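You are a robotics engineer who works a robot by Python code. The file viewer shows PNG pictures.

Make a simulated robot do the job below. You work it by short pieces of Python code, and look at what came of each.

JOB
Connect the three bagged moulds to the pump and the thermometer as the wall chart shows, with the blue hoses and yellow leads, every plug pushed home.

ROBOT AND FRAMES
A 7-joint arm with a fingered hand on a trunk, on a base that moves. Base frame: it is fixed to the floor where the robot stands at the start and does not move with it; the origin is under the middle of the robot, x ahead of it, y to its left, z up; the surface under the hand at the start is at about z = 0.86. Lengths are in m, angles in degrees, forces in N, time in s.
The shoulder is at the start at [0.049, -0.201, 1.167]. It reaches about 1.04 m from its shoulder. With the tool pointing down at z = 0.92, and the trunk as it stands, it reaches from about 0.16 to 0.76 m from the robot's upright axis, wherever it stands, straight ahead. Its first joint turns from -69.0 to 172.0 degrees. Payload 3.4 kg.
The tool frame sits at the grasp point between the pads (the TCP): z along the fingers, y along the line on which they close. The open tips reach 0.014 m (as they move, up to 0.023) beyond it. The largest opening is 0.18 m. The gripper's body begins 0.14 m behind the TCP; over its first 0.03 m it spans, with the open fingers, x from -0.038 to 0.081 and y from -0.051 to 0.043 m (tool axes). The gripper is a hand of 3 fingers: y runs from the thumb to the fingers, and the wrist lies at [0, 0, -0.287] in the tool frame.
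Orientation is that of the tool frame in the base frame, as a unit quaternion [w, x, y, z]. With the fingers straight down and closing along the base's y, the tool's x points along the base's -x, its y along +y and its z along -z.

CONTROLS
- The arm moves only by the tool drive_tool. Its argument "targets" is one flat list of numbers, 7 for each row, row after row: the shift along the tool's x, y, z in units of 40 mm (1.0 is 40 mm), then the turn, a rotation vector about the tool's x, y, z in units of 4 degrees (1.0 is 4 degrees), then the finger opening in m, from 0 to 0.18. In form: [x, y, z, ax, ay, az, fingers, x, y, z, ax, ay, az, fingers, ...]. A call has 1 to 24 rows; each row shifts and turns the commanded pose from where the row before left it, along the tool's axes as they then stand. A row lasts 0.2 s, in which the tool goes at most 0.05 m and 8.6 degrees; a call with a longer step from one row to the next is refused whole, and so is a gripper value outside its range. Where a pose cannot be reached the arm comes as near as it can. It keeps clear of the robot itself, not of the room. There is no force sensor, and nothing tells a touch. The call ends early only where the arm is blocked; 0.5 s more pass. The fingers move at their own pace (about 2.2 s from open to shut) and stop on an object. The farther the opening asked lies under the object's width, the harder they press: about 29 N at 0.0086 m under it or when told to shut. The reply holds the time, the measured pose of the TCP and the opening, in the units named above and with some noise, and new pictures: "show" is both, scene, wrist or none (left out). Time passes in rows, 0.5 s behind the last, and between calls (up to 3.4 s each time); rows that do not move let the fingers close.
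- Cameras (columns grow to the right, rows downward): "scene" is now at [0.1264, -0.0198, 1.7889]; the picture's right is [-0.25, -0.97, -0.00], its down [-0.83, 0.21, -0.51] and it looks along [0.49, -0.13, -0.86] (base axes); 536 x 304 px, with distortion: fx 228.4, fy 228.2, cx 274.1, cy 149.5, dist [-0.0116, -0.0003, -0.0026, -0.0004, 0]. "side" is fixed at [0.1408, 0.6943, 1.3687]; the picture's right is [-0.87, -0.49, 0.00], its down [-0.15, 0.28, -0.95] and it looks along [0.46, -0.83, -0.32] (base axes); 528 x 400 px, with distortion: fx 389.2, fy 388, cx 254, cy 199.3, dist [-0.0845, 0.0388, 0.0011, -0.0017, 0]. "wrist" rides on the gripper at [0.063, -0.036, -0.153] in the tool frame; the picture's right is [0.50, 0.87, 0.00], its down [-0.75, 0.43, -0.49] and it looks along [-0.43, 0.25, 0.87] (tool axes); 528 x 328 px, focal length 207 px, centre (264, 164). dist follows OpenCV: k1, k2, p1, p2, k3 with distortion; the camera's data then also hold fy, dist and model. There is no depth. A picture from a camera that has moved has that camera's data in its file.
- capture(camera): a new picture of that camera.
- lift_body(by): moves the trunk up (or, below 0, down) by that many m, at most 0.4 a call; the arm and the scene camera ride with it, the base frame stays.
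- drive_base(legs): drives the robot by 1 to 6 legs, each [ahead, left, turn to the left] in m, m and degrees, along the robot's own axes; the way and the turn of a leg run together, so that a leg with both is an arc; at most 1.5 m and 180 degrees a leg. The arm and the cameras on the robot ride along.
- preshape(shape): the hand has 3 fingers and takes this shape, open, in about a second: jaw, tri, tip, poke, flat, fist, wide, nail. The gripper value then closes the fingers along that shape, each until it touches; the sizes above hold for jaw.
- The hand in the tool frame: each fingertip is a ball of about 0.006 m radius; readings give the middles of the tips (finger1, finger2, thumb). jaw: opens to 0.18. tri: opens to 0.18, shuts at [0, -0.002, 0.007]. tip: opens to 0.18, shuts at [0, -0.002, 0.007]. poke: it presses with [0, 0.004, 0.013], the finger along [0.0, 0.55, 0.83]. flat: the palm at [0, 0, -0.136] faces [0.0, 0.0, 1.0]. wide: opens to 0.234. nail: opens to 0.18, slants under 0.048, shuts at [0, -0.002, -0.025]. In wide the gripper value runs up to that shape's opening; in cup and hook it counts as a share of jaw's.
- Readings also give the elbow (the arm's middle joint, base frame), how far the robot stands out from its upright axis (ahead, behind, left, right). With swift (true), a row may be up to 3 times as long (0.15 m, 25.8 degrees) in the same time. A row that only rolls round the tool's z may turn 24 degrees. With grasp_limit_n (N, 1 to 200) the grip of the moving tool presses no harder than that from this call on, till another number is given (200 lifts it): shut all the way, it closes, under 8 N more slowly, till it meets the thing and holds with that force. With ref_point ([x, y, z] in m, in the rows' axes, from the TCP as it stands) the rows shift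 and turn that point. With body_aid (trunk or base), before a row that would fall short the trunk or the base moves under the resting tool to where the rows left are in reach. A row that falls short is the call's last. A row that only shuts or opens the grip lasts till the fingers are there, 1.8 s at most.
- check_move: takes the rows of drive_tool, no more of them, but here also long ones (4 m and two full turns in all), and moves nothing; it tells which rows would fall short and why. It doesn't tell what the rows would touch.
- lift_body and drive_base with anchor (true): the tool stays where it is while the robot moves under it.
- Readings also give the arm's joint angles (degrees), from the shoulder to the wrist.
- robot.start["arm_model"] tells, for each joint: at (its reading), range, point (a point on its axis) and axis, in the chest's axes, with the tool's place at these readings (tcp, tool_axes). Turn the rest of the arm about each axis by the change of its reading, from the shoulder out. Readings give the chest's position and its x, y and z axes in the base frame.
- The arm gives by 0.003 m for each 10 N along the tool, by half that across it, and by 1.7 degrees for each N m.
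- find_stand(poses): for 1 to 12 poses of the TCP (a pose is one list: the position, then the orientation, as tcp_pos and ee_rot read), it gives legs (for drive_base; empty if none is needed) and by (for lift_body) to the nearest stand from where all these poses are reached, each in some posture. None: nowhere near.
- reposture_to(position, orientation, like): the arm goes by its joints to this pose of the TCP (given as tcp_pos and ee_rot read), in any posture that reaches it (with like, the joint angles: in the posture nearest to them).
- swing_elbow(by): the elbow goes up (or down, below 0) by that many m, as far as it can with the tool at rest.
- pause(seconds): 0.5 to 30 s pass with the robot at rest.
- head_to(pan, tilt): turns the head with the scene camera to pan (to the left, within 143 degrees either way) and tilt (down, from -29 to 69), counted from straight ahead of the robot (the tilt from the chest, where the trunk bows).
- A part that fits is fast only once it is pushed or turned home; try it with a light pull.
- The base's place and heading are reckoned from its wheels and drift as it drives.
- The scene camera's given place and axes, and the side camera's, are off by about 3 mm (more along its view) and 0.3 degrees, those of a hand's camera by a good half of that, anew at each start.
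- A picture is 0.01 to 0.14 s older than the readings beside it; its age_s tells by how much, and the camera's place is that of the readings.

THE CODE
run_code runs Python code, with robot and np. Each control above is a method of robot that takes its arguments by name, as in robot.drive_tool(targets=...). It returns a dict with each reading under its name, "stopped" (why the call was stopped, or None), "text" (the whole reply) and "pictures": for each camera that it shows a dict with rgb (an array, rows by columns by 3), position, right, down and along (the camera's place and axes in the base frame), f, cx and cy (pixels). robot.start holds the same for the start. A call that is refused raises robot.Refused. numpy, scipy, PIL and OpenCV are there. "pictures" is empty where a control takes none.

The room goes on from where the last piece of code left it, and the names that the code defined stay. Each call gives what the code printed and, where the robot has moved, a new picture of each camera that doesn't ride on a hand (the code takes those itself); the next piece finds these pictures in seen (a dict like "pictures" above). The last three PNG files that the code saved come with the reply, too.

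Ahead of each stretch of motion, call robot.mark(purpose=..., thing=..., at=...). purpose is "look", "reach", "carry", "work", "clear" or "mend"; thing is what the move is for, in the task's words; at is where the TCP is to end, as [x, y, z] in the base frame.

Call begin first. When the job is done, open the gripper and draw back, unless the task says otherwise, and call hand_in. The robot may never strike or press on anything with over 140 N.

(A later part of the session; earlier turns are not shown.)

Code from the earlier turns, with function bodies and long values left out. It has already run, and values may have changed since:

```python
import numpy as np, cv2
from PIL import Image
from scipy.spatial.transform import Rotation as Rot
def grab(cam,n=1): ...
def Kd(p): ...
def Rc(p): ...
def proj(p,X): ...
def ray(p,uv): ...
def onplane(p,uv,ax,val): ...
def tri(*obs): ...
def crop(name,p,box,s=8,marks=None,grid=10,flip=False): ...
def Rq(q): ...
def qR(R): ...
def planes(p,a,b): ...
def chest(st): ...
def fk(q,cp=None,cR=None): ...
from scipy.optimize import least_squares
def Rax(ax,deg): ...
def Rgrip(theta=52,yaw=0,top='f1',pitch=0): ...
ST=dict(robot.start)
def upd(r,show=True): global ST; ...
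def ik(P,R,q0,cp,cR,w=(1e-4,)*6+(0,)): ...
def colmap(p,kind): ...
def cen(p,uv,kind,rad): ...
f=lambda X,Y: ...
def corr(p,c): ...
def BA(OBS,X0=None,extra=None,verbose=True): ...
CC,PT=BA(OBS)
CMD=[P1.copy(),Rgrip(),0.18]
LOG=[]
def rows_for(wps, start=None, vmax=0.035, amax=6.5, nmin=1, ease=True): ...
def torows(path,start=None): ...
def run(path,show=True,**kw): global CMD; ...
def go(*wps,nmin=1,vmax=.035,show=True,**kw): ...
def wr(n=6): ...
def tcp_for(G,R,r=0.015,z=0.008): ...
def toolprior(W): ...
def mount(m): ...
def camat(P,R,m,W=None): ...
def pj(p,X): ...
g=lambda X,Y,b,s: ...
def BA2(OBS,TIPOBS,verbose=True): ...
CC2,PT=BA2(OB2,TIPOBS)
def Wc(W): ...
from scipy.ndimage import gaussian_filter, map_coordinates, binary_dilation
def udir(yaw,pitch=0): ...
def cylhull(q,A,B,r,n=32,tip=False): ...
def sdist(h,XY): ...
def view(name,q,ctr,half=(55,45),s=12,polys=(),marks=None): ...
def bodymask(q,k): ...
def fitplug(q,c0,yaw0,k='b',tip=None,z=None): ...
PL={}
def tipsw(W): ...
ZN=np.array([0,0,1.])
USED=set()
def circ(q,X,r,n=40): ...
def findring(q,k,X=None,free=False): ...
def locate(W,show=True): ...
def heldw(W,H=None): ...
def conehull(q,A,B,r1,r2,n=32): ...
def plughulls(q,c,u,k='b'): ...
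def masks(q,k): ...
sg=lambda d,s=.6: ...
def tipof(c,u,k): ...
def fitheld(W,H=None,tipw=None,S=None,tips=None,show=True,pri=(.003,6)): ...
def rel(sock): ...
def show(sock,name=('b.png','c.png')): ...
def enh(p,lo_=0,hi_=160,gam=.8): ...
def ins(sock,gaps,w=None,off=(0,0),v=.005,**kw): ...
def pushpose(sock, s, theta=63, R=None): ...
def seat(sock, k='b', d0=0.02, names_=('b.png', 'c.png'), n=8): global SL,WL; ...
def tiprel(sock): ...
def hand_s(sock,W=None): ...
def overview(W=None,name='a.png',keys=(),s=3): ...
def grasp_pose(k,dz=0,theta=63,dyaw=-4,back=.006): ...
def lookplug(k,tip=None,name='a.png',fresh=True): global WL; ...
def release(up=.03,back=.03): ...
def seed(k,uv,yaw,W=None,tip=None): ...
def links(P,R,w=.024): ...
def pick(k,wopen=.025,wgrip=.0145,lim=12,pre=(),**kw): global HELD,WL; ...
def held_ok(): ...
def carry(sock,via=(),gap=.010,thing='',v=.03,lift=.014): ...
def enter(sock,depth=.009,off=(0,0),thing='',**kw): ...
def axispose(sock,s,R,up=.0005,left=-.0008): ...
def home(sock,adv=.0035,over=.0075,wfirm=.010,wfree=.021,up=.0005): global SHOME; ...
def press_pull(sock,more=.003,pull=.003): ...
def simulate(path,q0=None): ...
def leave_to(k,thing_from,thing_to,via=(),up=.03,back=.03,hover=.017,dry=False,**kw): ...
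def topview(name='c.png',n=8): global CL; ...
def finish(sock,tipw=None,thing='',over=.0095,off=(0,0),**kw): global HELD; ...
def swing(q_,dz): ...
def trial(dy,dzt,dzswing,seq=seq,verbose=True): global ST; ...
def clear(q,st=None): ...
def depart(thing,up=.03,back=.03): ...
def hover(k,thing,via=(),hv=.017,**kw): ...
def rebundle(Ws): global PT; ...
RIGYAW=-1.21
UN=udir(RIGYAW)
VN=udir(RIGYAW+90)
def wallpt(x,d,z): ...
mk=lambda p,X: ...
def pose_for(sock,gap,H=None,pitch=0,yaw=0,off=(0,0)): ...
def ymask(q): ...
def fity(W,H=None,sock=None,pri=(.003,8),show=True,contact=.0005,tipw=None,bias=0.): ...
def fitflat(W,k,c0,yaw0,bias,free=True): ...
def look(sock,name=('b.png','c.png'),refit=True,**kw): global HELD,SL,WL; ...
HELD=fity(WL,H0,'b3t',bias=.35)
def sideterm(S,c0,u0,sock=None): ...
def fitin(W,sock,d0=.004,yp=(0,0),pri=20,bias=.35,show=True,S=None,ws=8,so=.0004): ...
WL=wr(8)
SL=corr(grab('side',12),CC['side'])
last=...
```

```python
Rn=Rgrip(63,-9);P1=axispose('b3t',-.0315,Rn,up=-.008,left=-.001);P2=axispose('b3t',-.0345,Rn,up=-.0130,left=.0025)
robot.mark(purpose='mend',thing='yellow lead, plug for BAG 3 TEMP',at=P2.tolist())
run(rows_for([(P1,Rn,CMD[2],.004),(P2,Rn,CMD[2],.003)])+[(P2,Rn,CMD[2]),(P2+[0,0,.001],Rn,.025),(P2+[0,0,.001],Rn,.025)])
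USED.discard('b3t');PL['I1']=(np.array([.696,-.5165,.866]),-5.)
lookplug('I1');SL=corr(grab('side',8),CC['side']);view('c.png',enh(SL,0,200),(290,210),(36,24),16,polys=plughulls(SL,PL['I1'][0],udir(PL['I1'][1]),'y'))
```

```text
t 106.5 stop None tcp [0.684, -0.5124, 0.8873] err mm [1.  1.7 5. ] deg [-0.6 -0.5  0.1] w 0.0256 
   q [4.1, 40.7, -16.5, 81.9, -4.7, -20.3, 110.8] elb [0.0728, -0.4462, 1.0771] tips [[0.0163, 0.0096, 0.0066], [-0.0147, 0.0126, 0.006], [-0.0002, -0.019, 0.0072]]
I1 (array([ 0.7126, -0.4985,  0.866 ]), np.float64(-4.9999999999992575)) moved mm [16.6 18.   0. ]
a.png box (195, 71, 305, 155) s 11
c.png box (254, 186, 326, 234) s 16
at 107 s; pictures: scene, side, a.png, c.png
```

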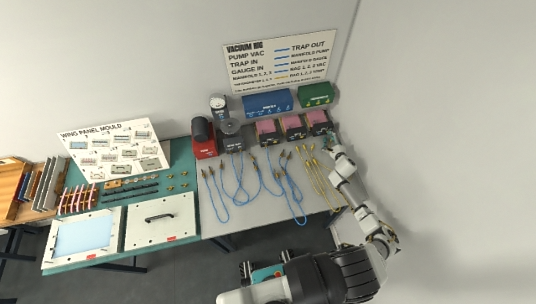

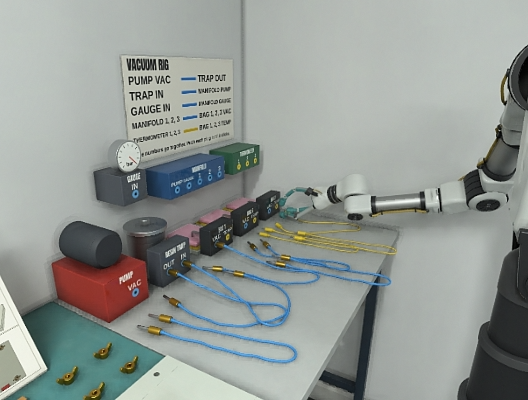

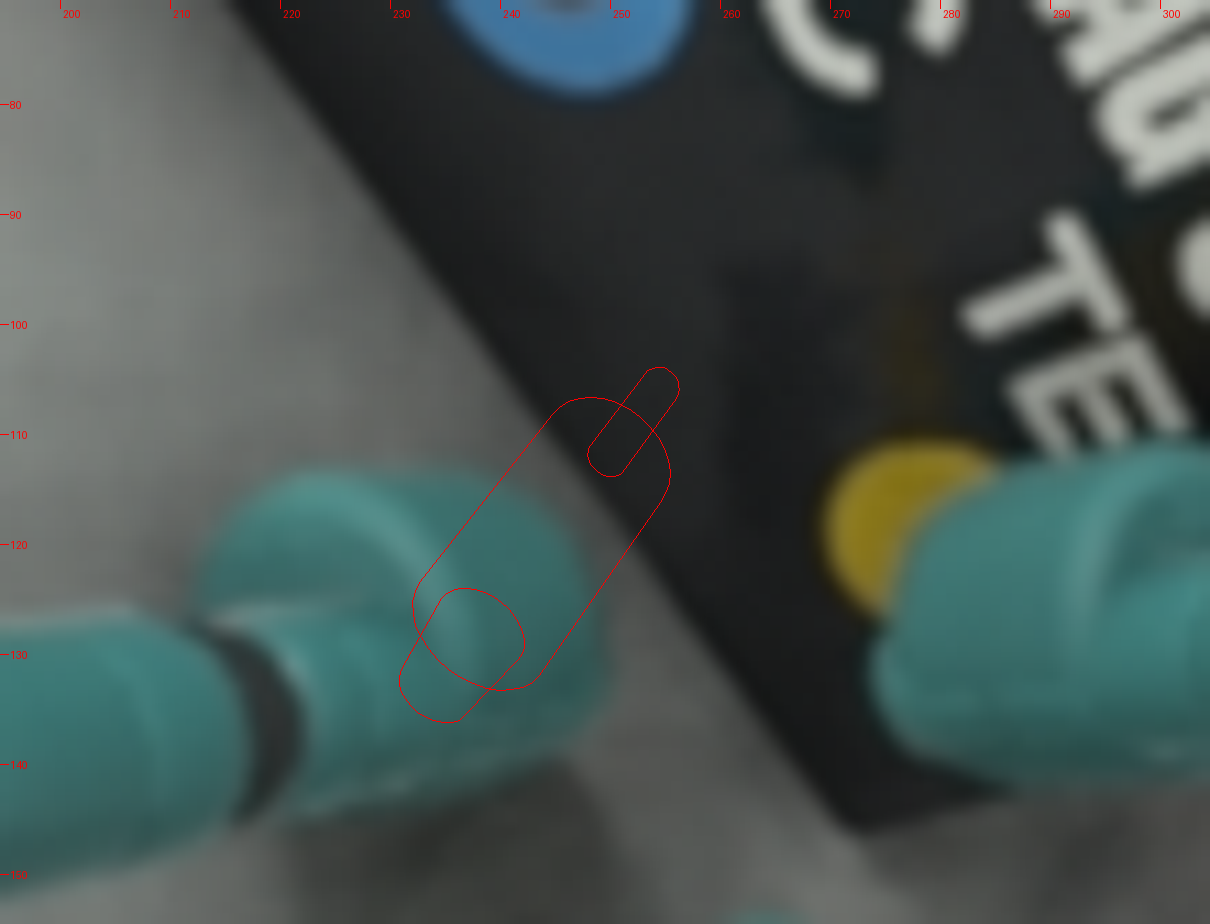

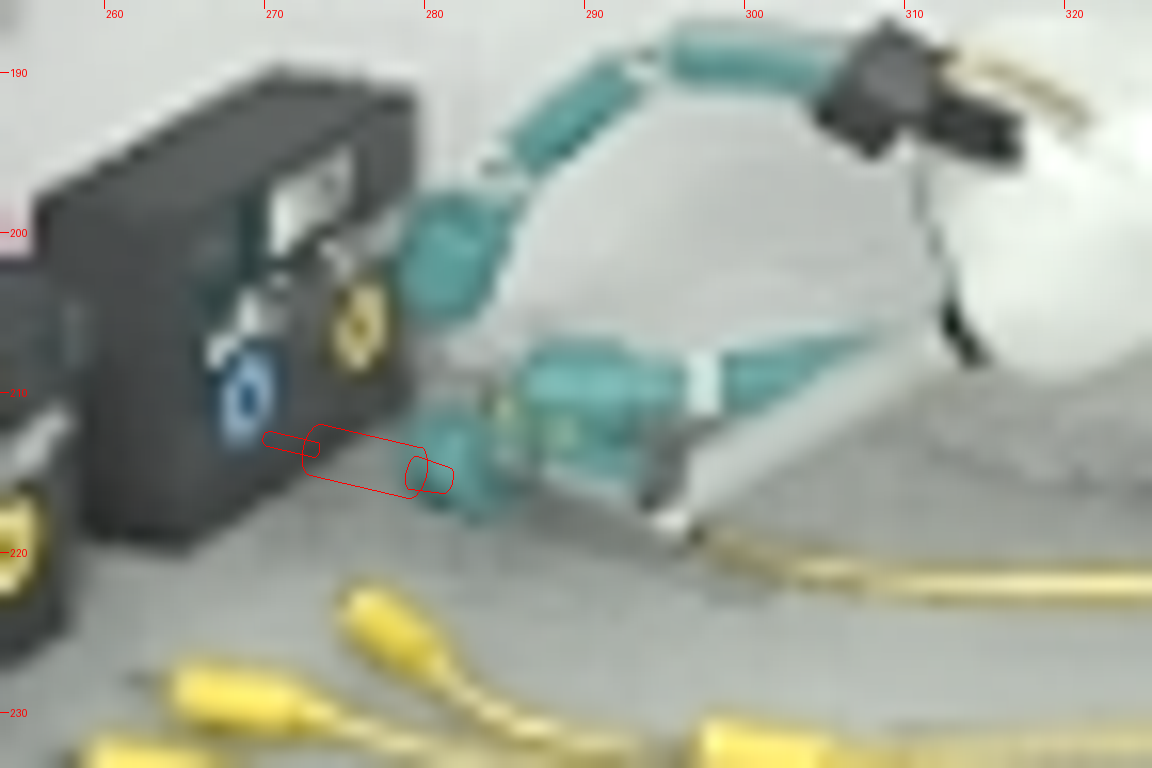

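```python
overview(name='a.png');view('b.png',enh(Wc(WL),0,200),(255,185),(70,60),8);print(tipsw(WL).round(4))
```

```text
a.png box (0, 0, 528, 328) s 3
b.png box (185, 125, 325, 245) s 8
[[ 0.6987 -0.5144  0.9023]
 [ 0.6842 -0.5307  0.88  ]
 [ 0.6891 -0.4964  0.8763]]
at 107 s; pictures: a.png, b.png
```

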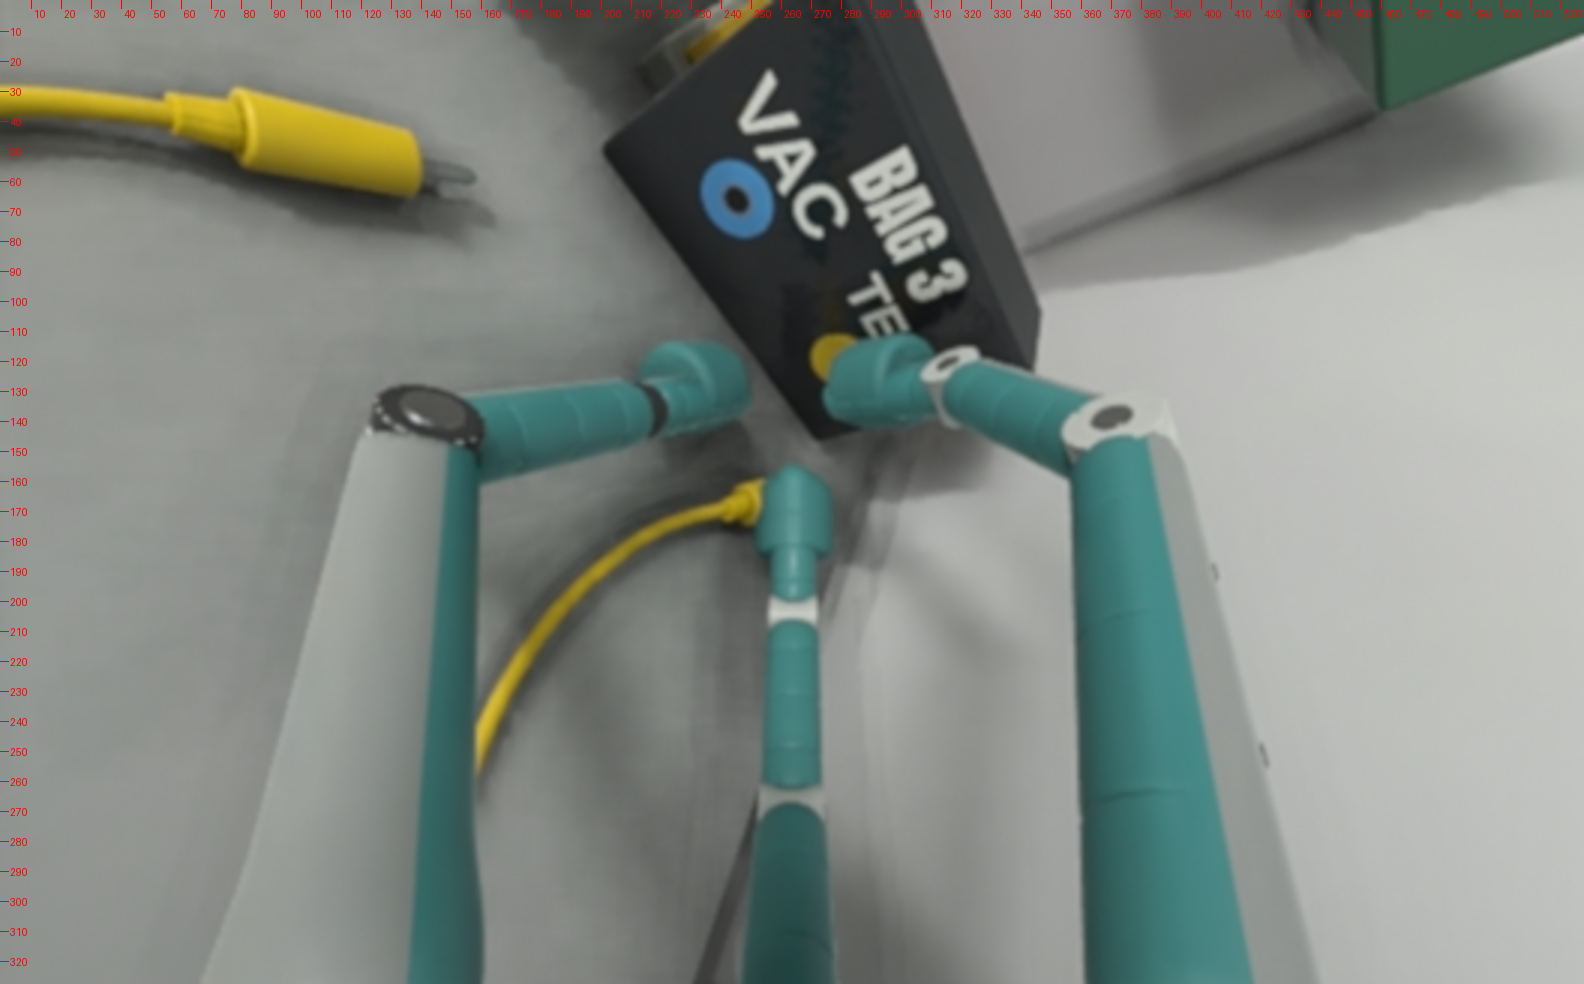

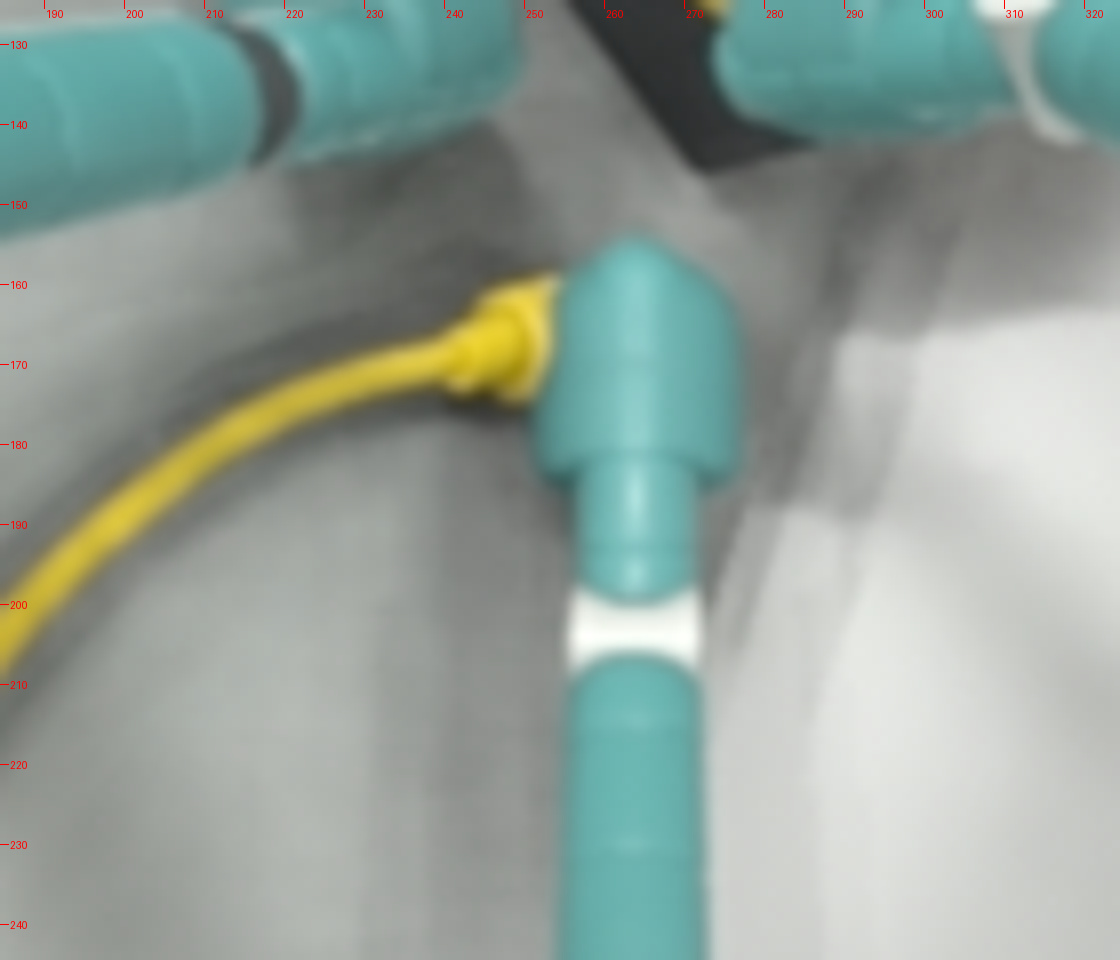

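```python
q=Wc(WL);pr=onplane(q,(248.3,166.3),2,.866);pb=onplane(q,(241.5,168.7),2,.866);d=pr-pb;yw=np.degrees(np.arctan2(d[1],d[0]));print(pr,pb,yw)
x,e=fitflat(WL,'I1',pr+udir(yw)*.013,yw,.35);print(x,e)
PL['I1']=(pr+udir(yw)*.013,yw)
Pg,Rg=grasp_pose('I1',back=.005,dz=.017);path=rows_for([(CMD[0]+[-.002,0,.014],CMD[1],.025,.008),(Pg+[0,0,.003],Rg,.025),(Pg,Rg,.025,.015)])
cs=[clear(x) for x in simulate(path)];print(cs[-1],min(c['ymin'] for c in cs),Pg)
```

```text
[ 0.6781 -0.5255  0.866 ] [ 0.6706 -0.5199  0.866 ] -36.72165627965749
[  0.6879  -0.5339 -35.744    9.1691] 0.1149843170119908
{'low': 0.052, 'ymin': -0.424, 'elbow': array([ 0.13, -0.31,  1.02]), 'q': array([ 13.,  17.,  -5.,  76., -36., -46., 125.])} -0.537 [ 0.6821 -0.5289  0.8912]
at 107 s; pictures: none, as the robot has not moved
```

```python
robot.mark(purpose='mend',thing='yellow lead, plug for BAG 3 TEMP',at=grasp_pose('I1',back=.005)[0].tolist())
run(path);lookplug('I1');x,e=fitflat(WL,'I1',*PL['I1'],.35);print(x,e);overview(name='b.png',keys=['I1','I0'])
```

```text
t 109.0 stop None tcp [0.6831, -0.5271, 0.892] err mm [1.  1.8 0.8] deg [-0.1  0.2  0.5] w 0.0247 
   q [12.3, 17.6, -5.3, 76.6, -35.9, -46.6, 124.9] elb [0.1329, -0.3137, 1.0185] tips [[0.0163, 0.0096, 0.0066], [-0.0159, 0.0098, 0.0072], [-0.0002, -0.019, 0.0072]]
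I1 (array([ 0.6867, -0.5324,  0.866 ]), np.float64(-40.59661372204687)) moved mm [-1.8  0.8  0. ]
a.png box (194, 101, 304, 185) s 11
[  0.6872  -0.5326 -39.7953  -1.0134] 0.09309436938300691
b.png box (0, 0, 528, 328) s 3
at 109 s; pictures: scene, side, a.png, b.png
```

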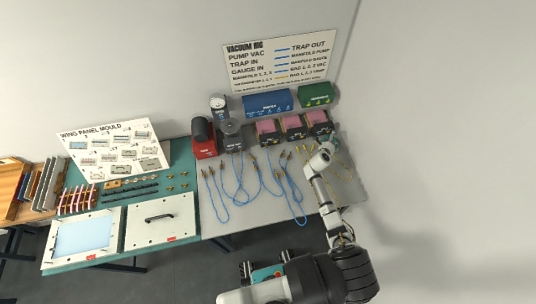

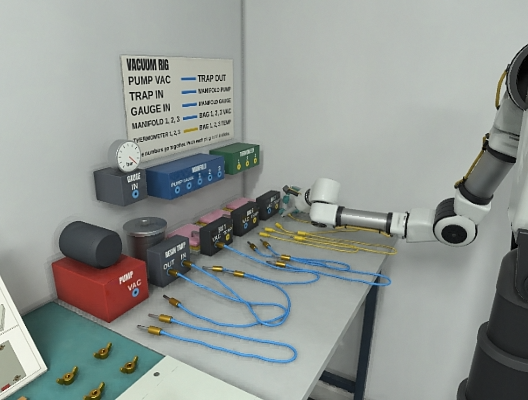

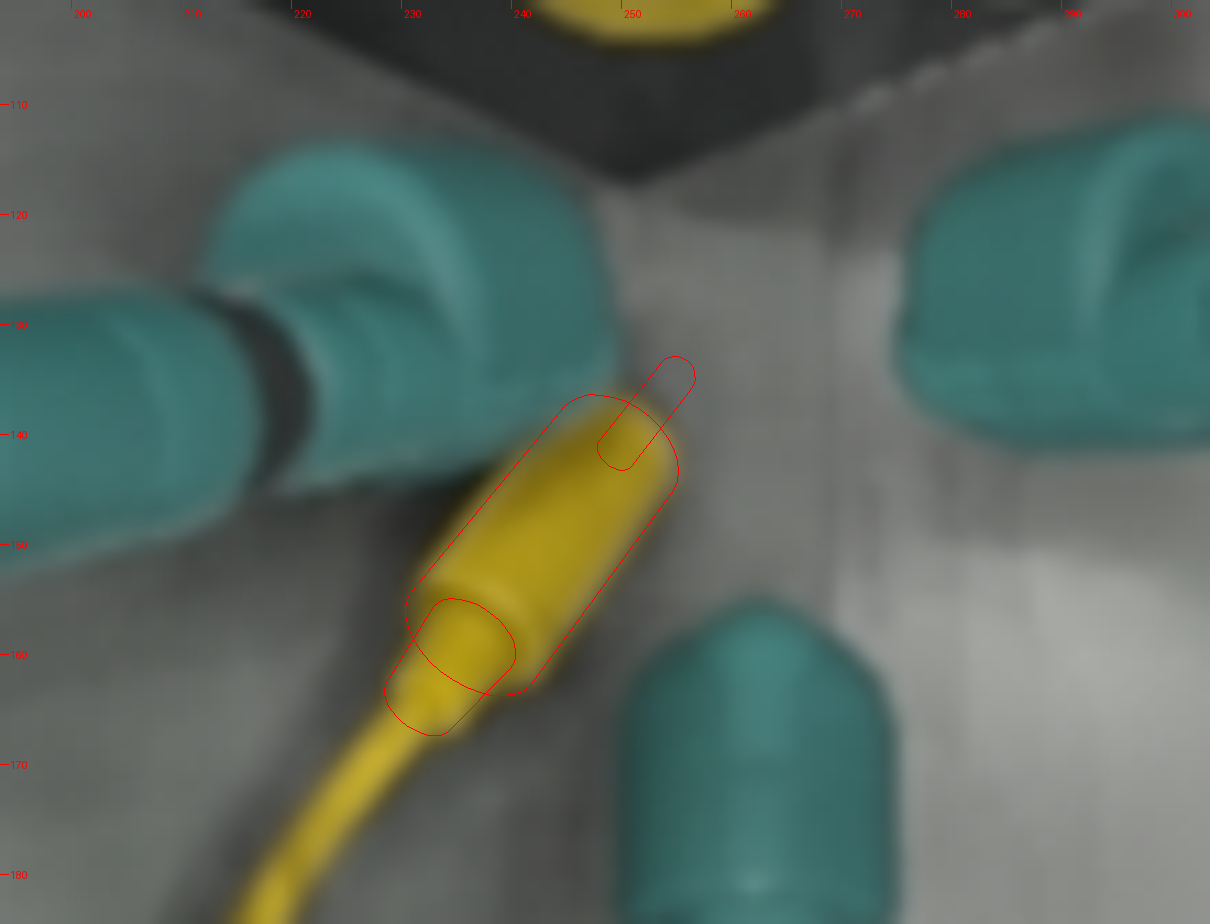

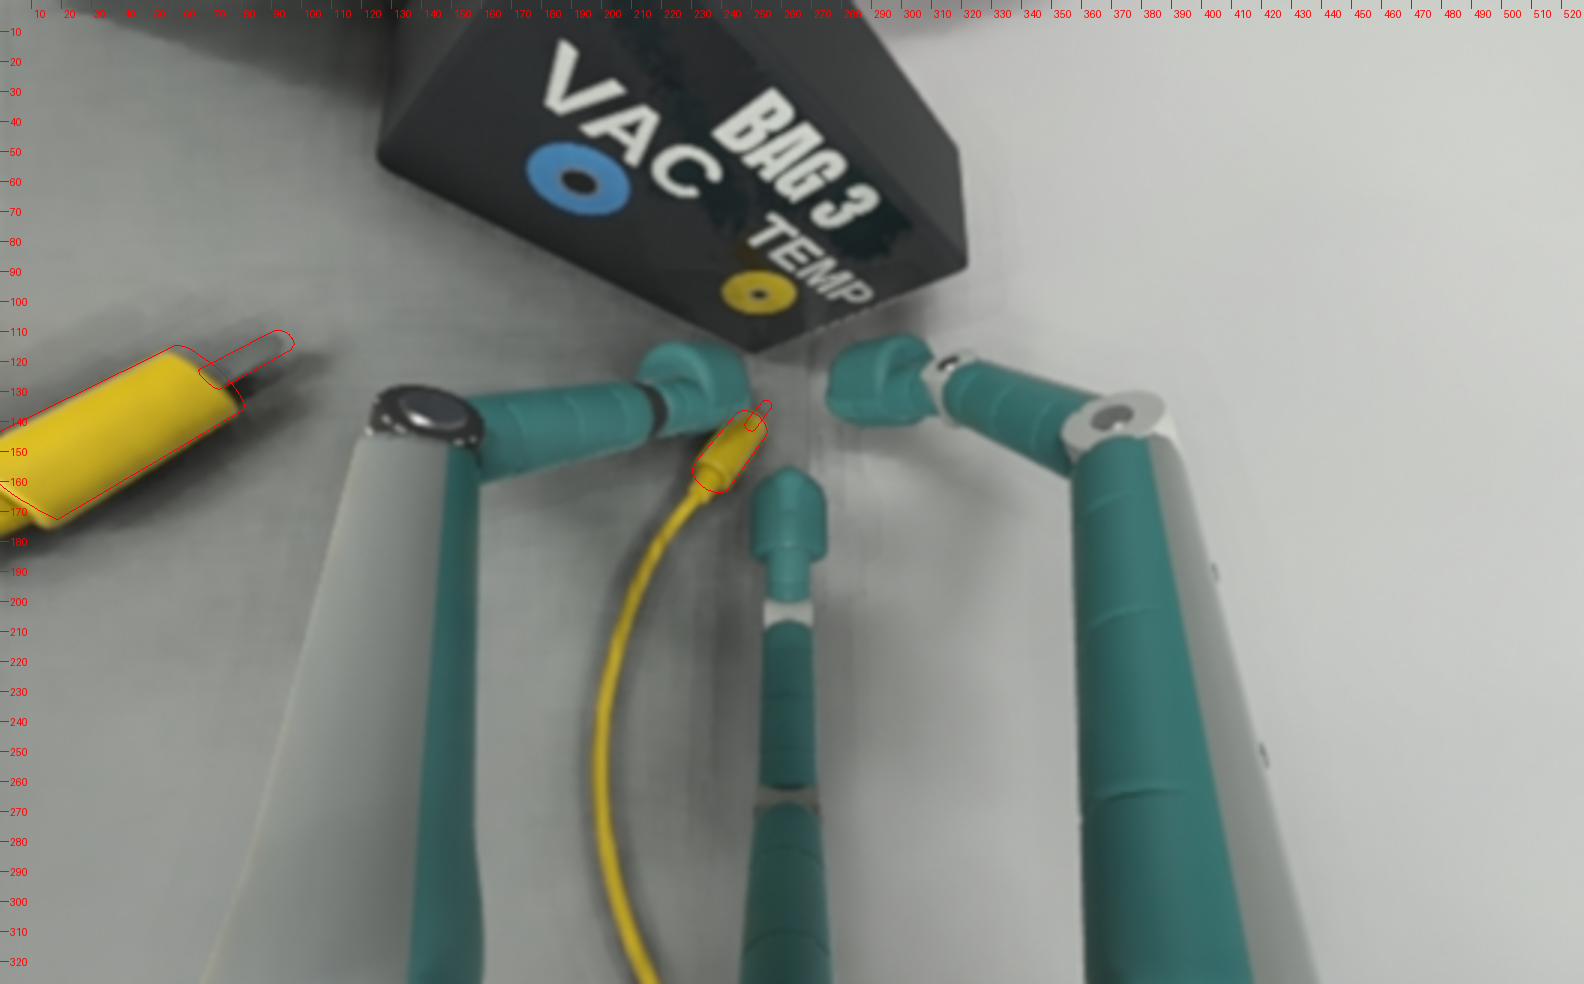

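```python
PL['I1']=(np.array([.687,-.5325,.866]),-39.8)
ok=pick('I1',wopen=.023,wgrip=.012,lim=11,back=.006);print(ok,ST['fingertips'])
```

```text
t 110.4 stop None tcp [0.6818, -0.5249, 0.8764] err mm [1.6 2.2 2.2] deg [-0.  -0.3  0.4] w 0.0228 
   q [13.5, 15.2, -4.6, 72.3, -41.7, -46.6, 130.1] elb [0.1392, -0.2986, 1.0139] tips [[0.0155, 0.0089, 0.0068], [-0.0139, 0.0111, 0.0078], [0.0, -0.0167, 0.0076]]
t 111.3 stop None tcp [0.6797, -0.525, 0.875] err mm [-0.5  2.1  0.8] deg [0.1 0.  0.1] w 0.011 
   q [13.5, 15.2, -4.6, 72.1, -41.5, -46.7, 130.0] elb [0.1394, -0.2972, 1.0124] tips [[0.0049, 0.003, 0.0053], [-0.0082, 0.0075, 0.007], [0.0003, -0.0107, 0.0069]]
tips z [0.878  0.8691 0.8676] sep 20.1 held c [-3.8 -1.4 12.6] [0.426 0.168 0.889]
a.png box (225, 100, 305, 170) s 12
True [[0.0049, 0.003, 0.0053], [-0.0082, 0.0075, 0.007], [0.0003, -0.0107, 0.0069]]
at 111 s; pictures: scene, side, a.png
```

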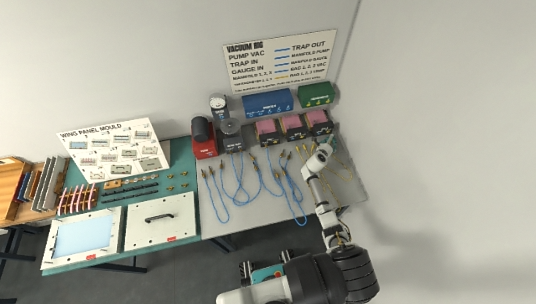

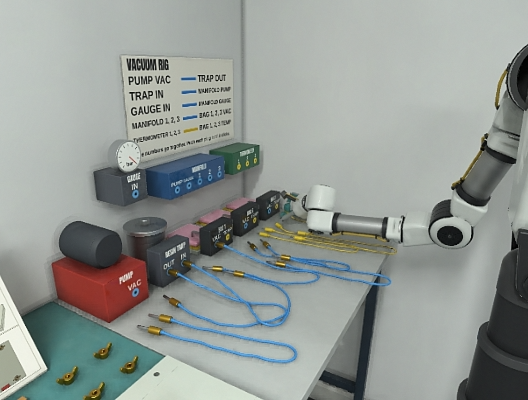

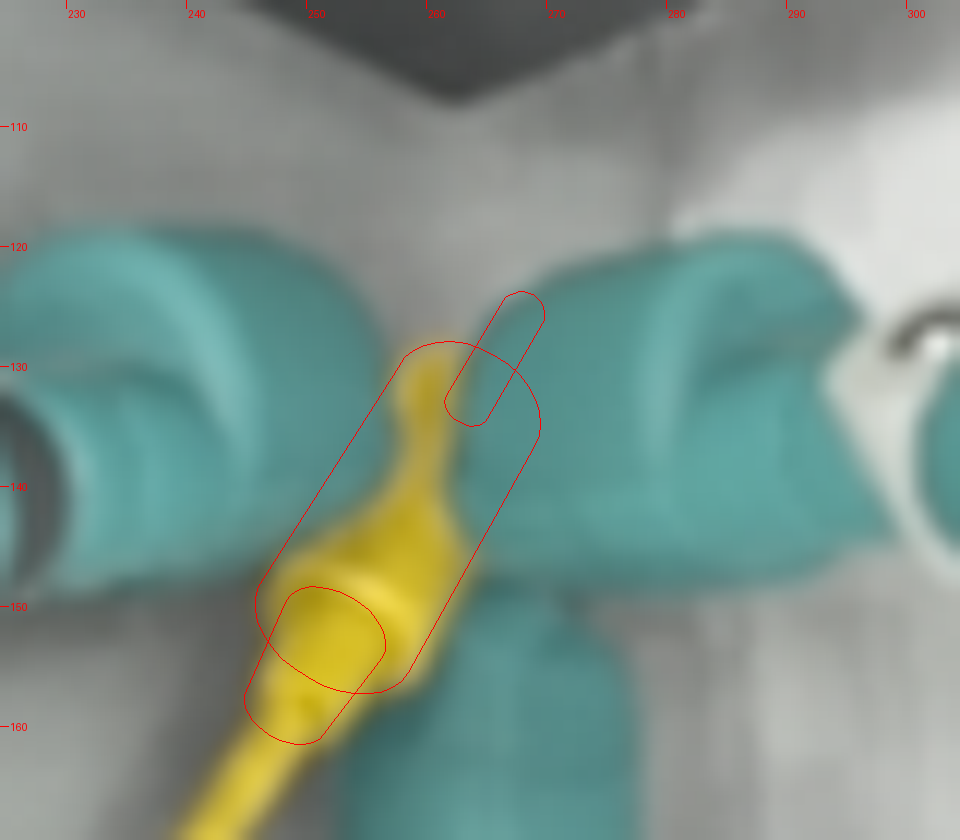

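```python
HP=dict(HELD);u_=HELD['u']+[0,.025,0];HELD['u']=u_/np.linalg.norm(u_)
Pp,Rp=pose_for('b3t',.010)
via=[((CMD[0]+Pp)/2+[-.014,.003,.008],Rot.from_matrix([CMD[1],Rp]).mean().as_matrix(),CMD[2])]
print(carry('b3t',via=via,thing='yellow lead, plug for BAG 3 TEMP'))
```

```text
t 115.2 stop None tcp [0.6798, -0.5131, 0.8997] err mm [ 2.1  1.3 -0.3] deg [ 0.3 -0.1  0.4] w 0.0118 
   q [3.1, 43.2, -18.3, 84.3, -11.8, -22.7, 105.5] elb [0.0648, -0.4549, 1.0834] tips [[0.0102, 0.0059, 0.0064], [-0.0115, 0.0074, 0.0076], [-0.0001, -0.0121, 0.0068]]
rings {'t3': (0.0, 0.2, 1.0), 'b3v': (-0.1, -0.2, 1.01)}
fit-cmd mm [1.6 1.5 0.3] deg [ 0.34 -0.13  0.23]
rms 0.122 dx [ 1.2 -0.5 -1.4] [-1.7  0.4] tipdist [18.3 11.5 11.5] tip sd [0.57 0.68 0.79] tool c [-4.5 -1.7 14.3] [0.408 0.219 0.887]
tip-socket mm: along -7.2 left -0.1 up -0.8 | yaw -1.5 pitch 0.5
b.png box (228, 98, 308, 168) s 14
c.png box (258, 187, 314, 223) s 20
a.png box (257, 106, 293, 136) s 26
True
at 115 s; pictures: scene, side, b.png, c.png, a.png
```

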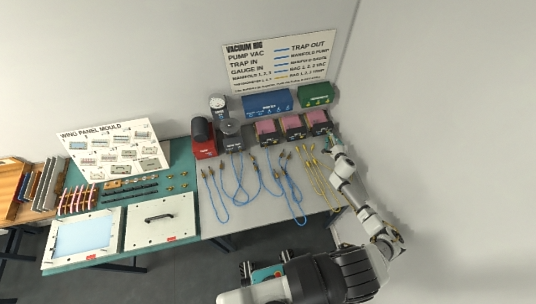

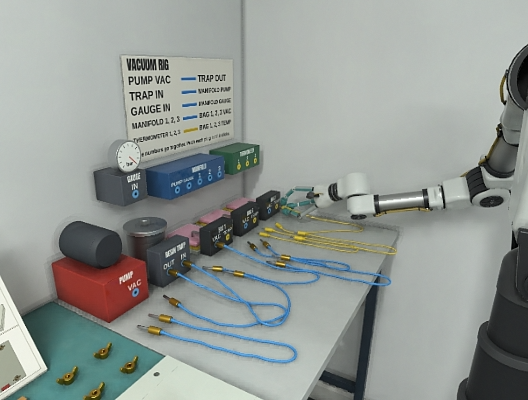

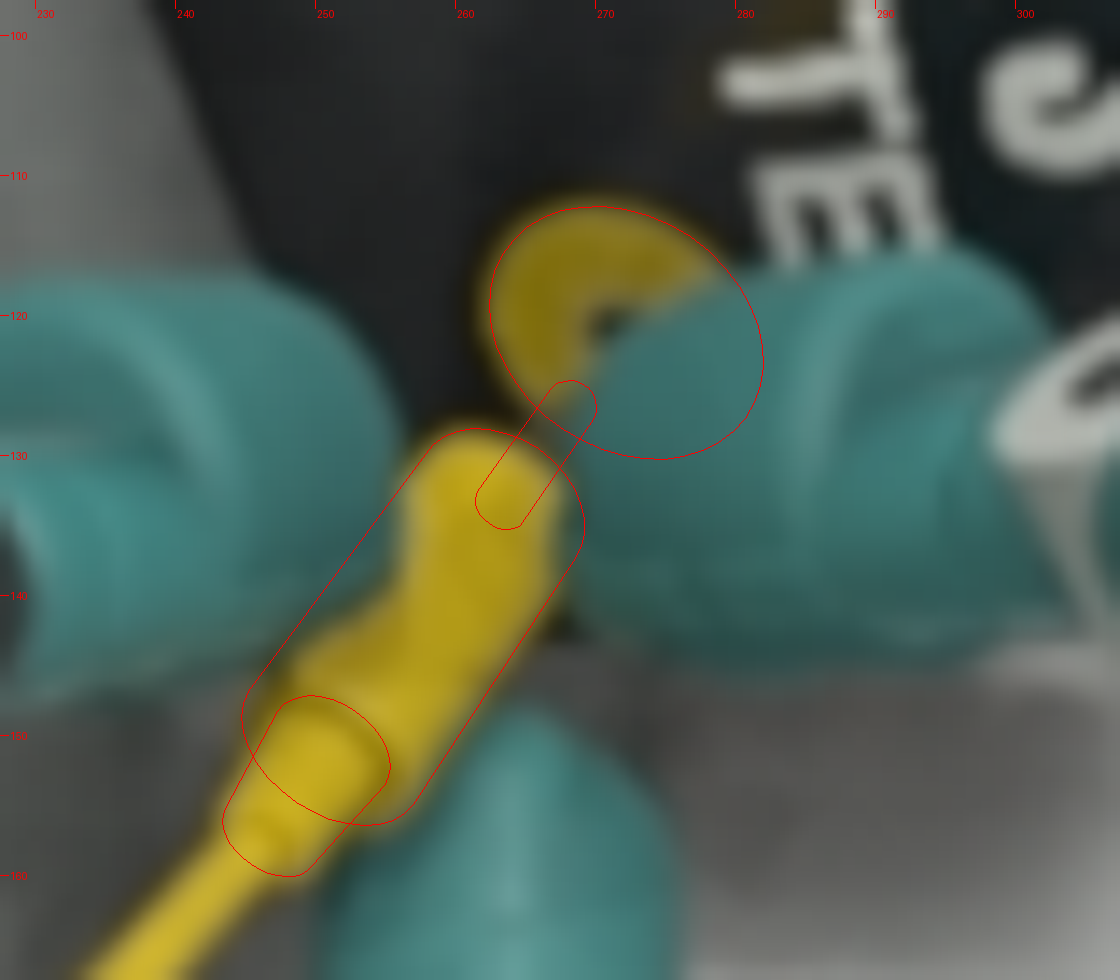

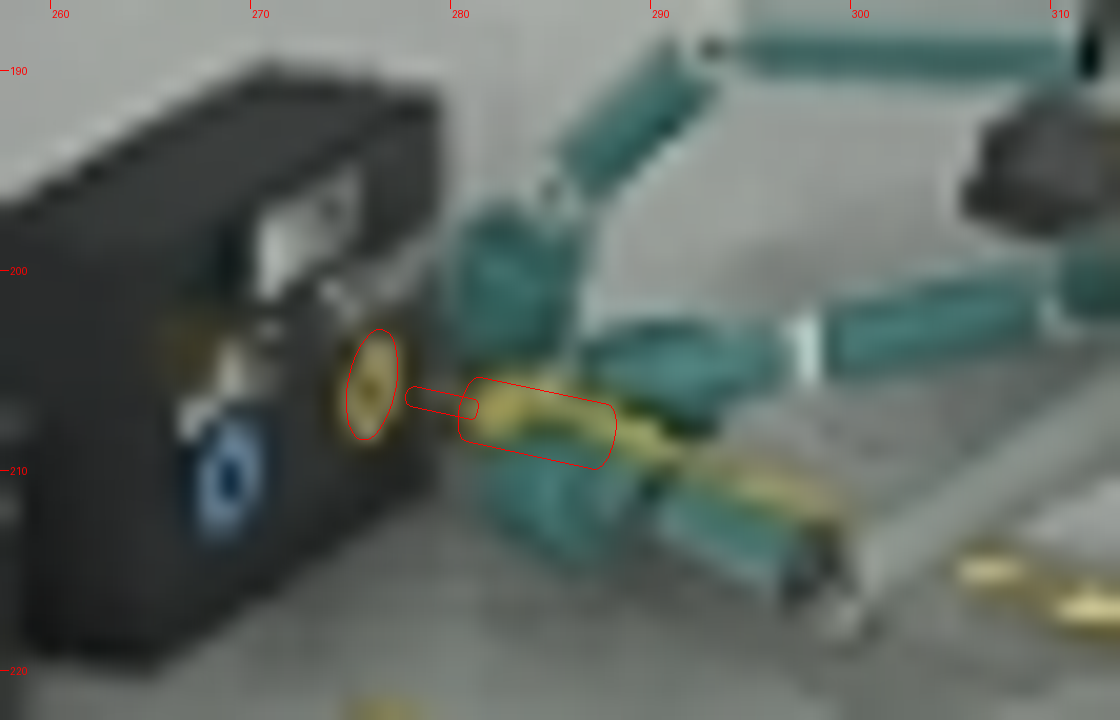

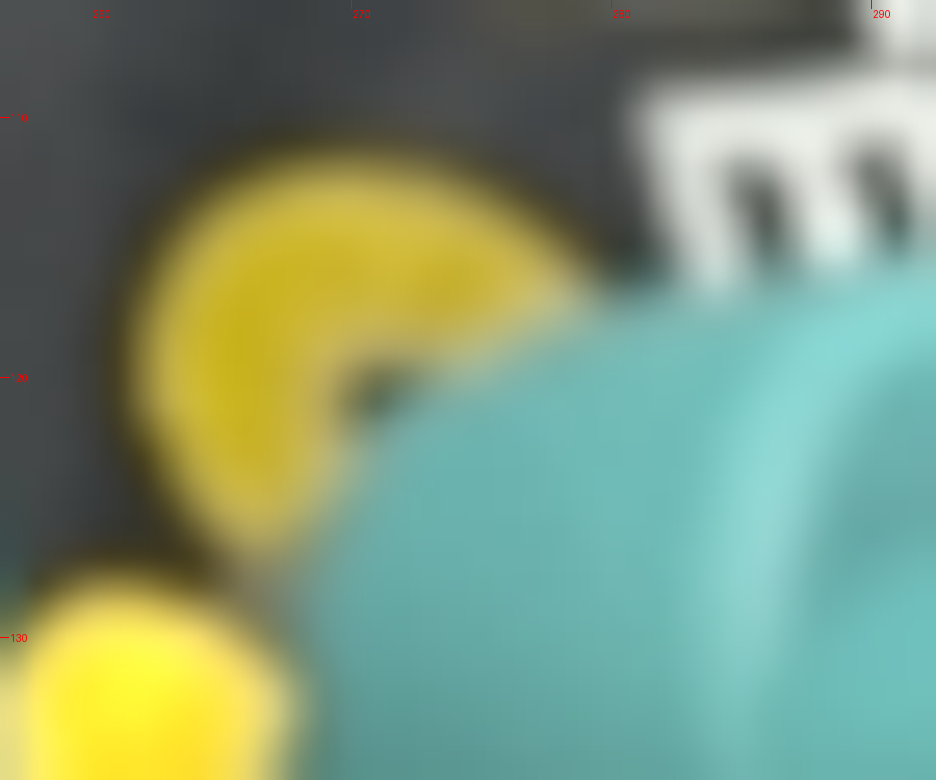

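```python
d=rel('b3t');P1=CMD[0]-VN*(d@VN)-ZN*d[2]*.8+UN*(-d@UN-.003);P2=P1+UN*.007
robot.mark(purpose='work',thing='yellow lead, plug for BAG 3 TEMP',at=(P2+UN*.01).tolist())
W0=WL;go((P1,CMD[1],CMD[2],.004),(P2,CMD[1],CMD[2],.003));USED.add('b3t')
Hb=dict(HELD);look('b3t');tiprel('b3t')
def pair(Wa,Wb,name='a.png'):
    M=Image.new('RGB',(1400,700))
    for i,W in enumerate((Wa,Wb)): M.paste(Image.fromarray(enh(Wc(W),0,200)['rgb'][110:180,225:295]).resize((700,700),Image.BICUBIC),(i*700,0))
    M.save(name)
pair(W0,WL)
```

```text
tip-socket mm: along -7.2 left -0.1 up -0.8 | yaw -1.5 pitch 0.5
t 116.6 stop None tcp [0.6886, -0.5138, 0.9009] err mm [-0.3  0.7  0.3] deg [-0.1  0.1  0.2] w 0.0118 
   q [5.4, 42.9, -19.7, 82.5, -11.1, -22.9, 104.6] elb [0.0772, -0.4542, 1.085] tips [[0.0102, 0.0059, 0.0064], [-0.0115, 0.0074, 0.0076], [-0.0001, -0.0121, 0.0068]]
rings {'t3': (-0.0, 0.0, 0.99), 'b3v': (0.0, -0.1, 1.01)}
fit-cmd mm [1.3 1.1 0.5] deg [-0.07  0.09  0.13]
rms 0.123 dx [0.  0.1 0.2] [0.6 0.9] tipdist [18.1 11.4 11.5] tip sd [0.58 1.61 1.64] tool c [-4.3 -1.7 14.3] [0.425 0.221 0.878]
tip-socket mm: along 3.8 left -0.2 up 0.5 | yaw -1.0 pitch 1.2
b.png box (228, 98, 308, 168) s 14
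c.png box (258, 187, 314, 223) s 20
tips (along,left,up) mm
 [[-22.3   5.6  17.2]
 [-30.1 -10.1   4.3]
 [-29.8  11.9  -1.1]]
at 117 s; pictures: scene, side, b.png, c.png, a.png
```

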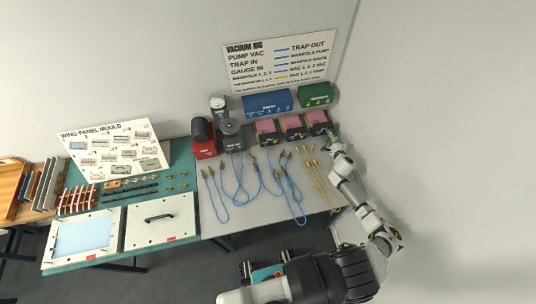

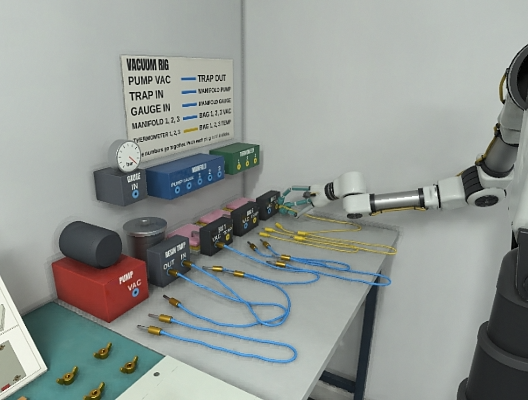

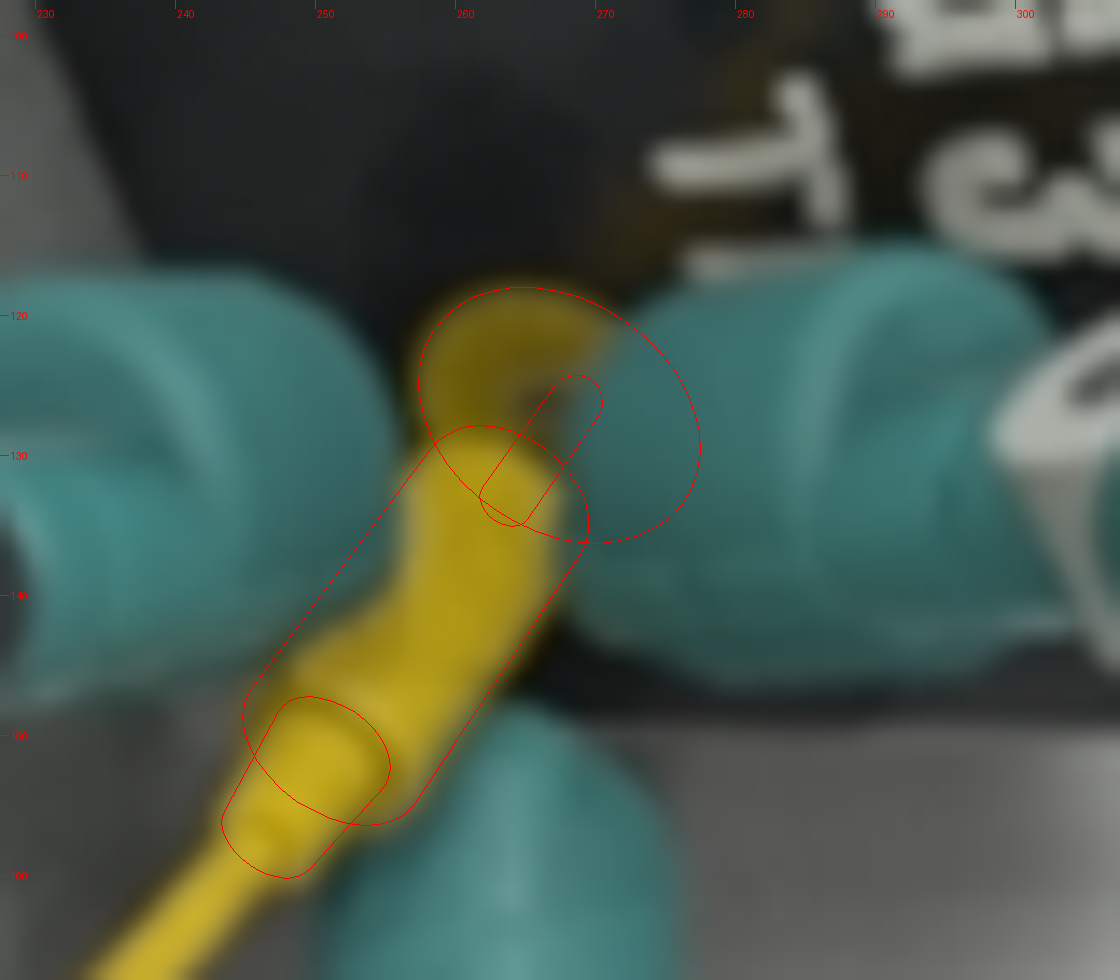

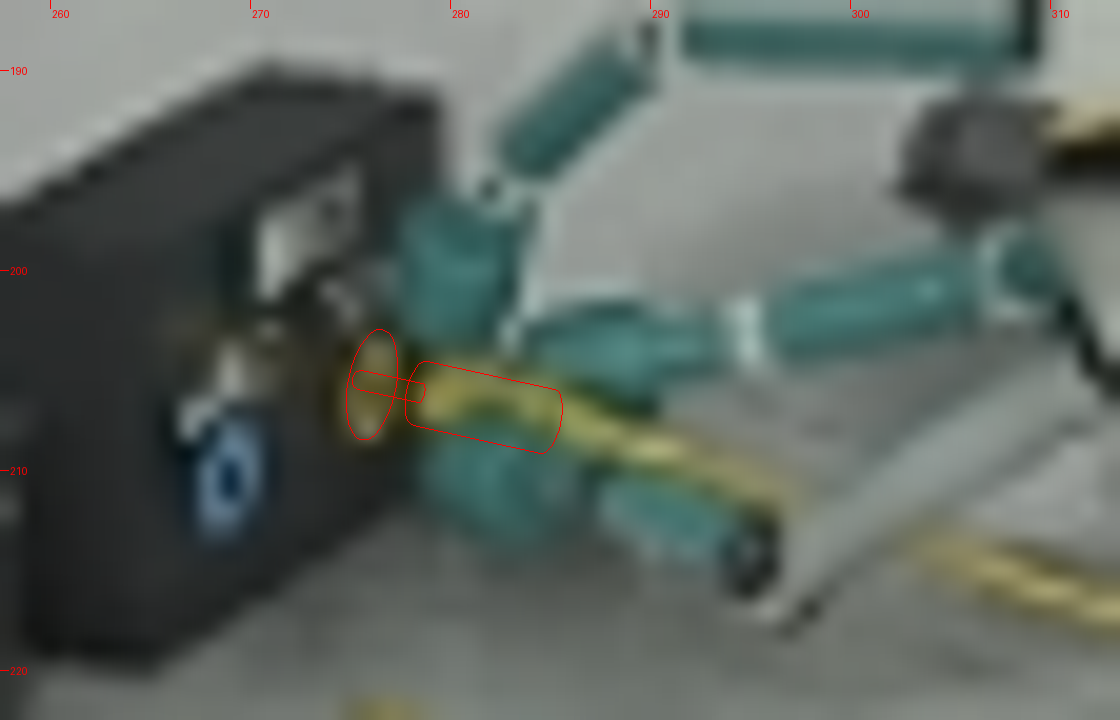

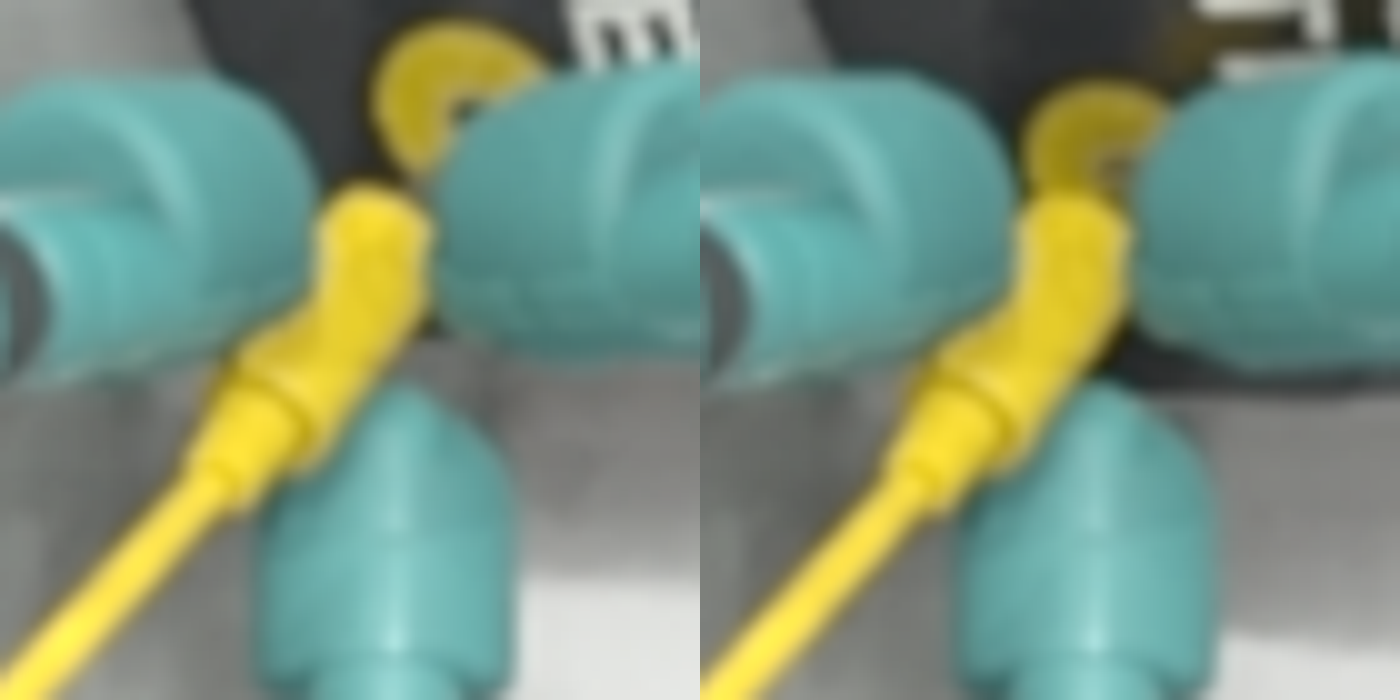

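```python
def shift(Wa,Wb):
    # image shift of the plug's rear part between two wrist pictures (px), and as slip along the plug (mm)
    a=ymask(Wc(Wa))[138:166,236:264];b=ymask(Wc(Wb));Y,X=np.mgrid[138:166,236:264]
    s=least_squares(lambda x:(map_coordinates(b,[Y+x[1],X+x[0]],order=3,mode='nearest')-a).ravel(),[0.,0.],diff_step=None).x
    return s.round(2)
W1=WL;go((CMD[0]+UN*.0017-ZN*.0005,CMD[1],CMD[2],.002));look('b3t');print(shift(W0,W1),shift(W1,WL));tiprel('b3t');pair(W1,WL)
```

```text
t 118.2 stop None tcp [0.6915, -0.5145, 0.9013] err mm [0.9 0.1 1.2] deg [-0.1  0.1  0.2] w 0.0118 
   q [5.7, 42.9, -19.9, 82.5, -10.9, -23.0, 104.4] elb [0.0803, -0.4556, 1.0849] tips [[0.0102, 0.0059, 0.0064], [-0.0115, 0.0074, 0.0076], [-0.0001, -0.0121, 0.0068]]
rings {'t3': (-0.0, 0.2, 1.0), 'b3v': (-0.0, -0.2, 1.01)}
fit-cmd mm [1.1 1.1 1.3] deg [-0.1   0.05  0.2 ]
rms 0.121 dx [-0.8  0.1  0.2] [ 0.9 -0.3] tipdist [17.9 11.4 11.5] tip sd [0.57 1.64 1.58] tool c [-4.4 -1.8 13.5] [0.432 0.207 0.878]
tip-socket mm: along 4.5 left 0.4 up 0.9 | yaw -0.0 pitch 1.0
b.png box (228, 98, 308, 168) s 14
c.png box (258, 187, 314, 223) s 20
[-0.01  0.16] [0.15 0.24]
tips (along,left,up) mm
 [[-20.8   5.6  17.6]
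 [-28.6 -10.1   4.7]
 [-28.3  11.9  -0.7]]
at 118 s; pictures: scene, side, b.png, c.png, a.png
```

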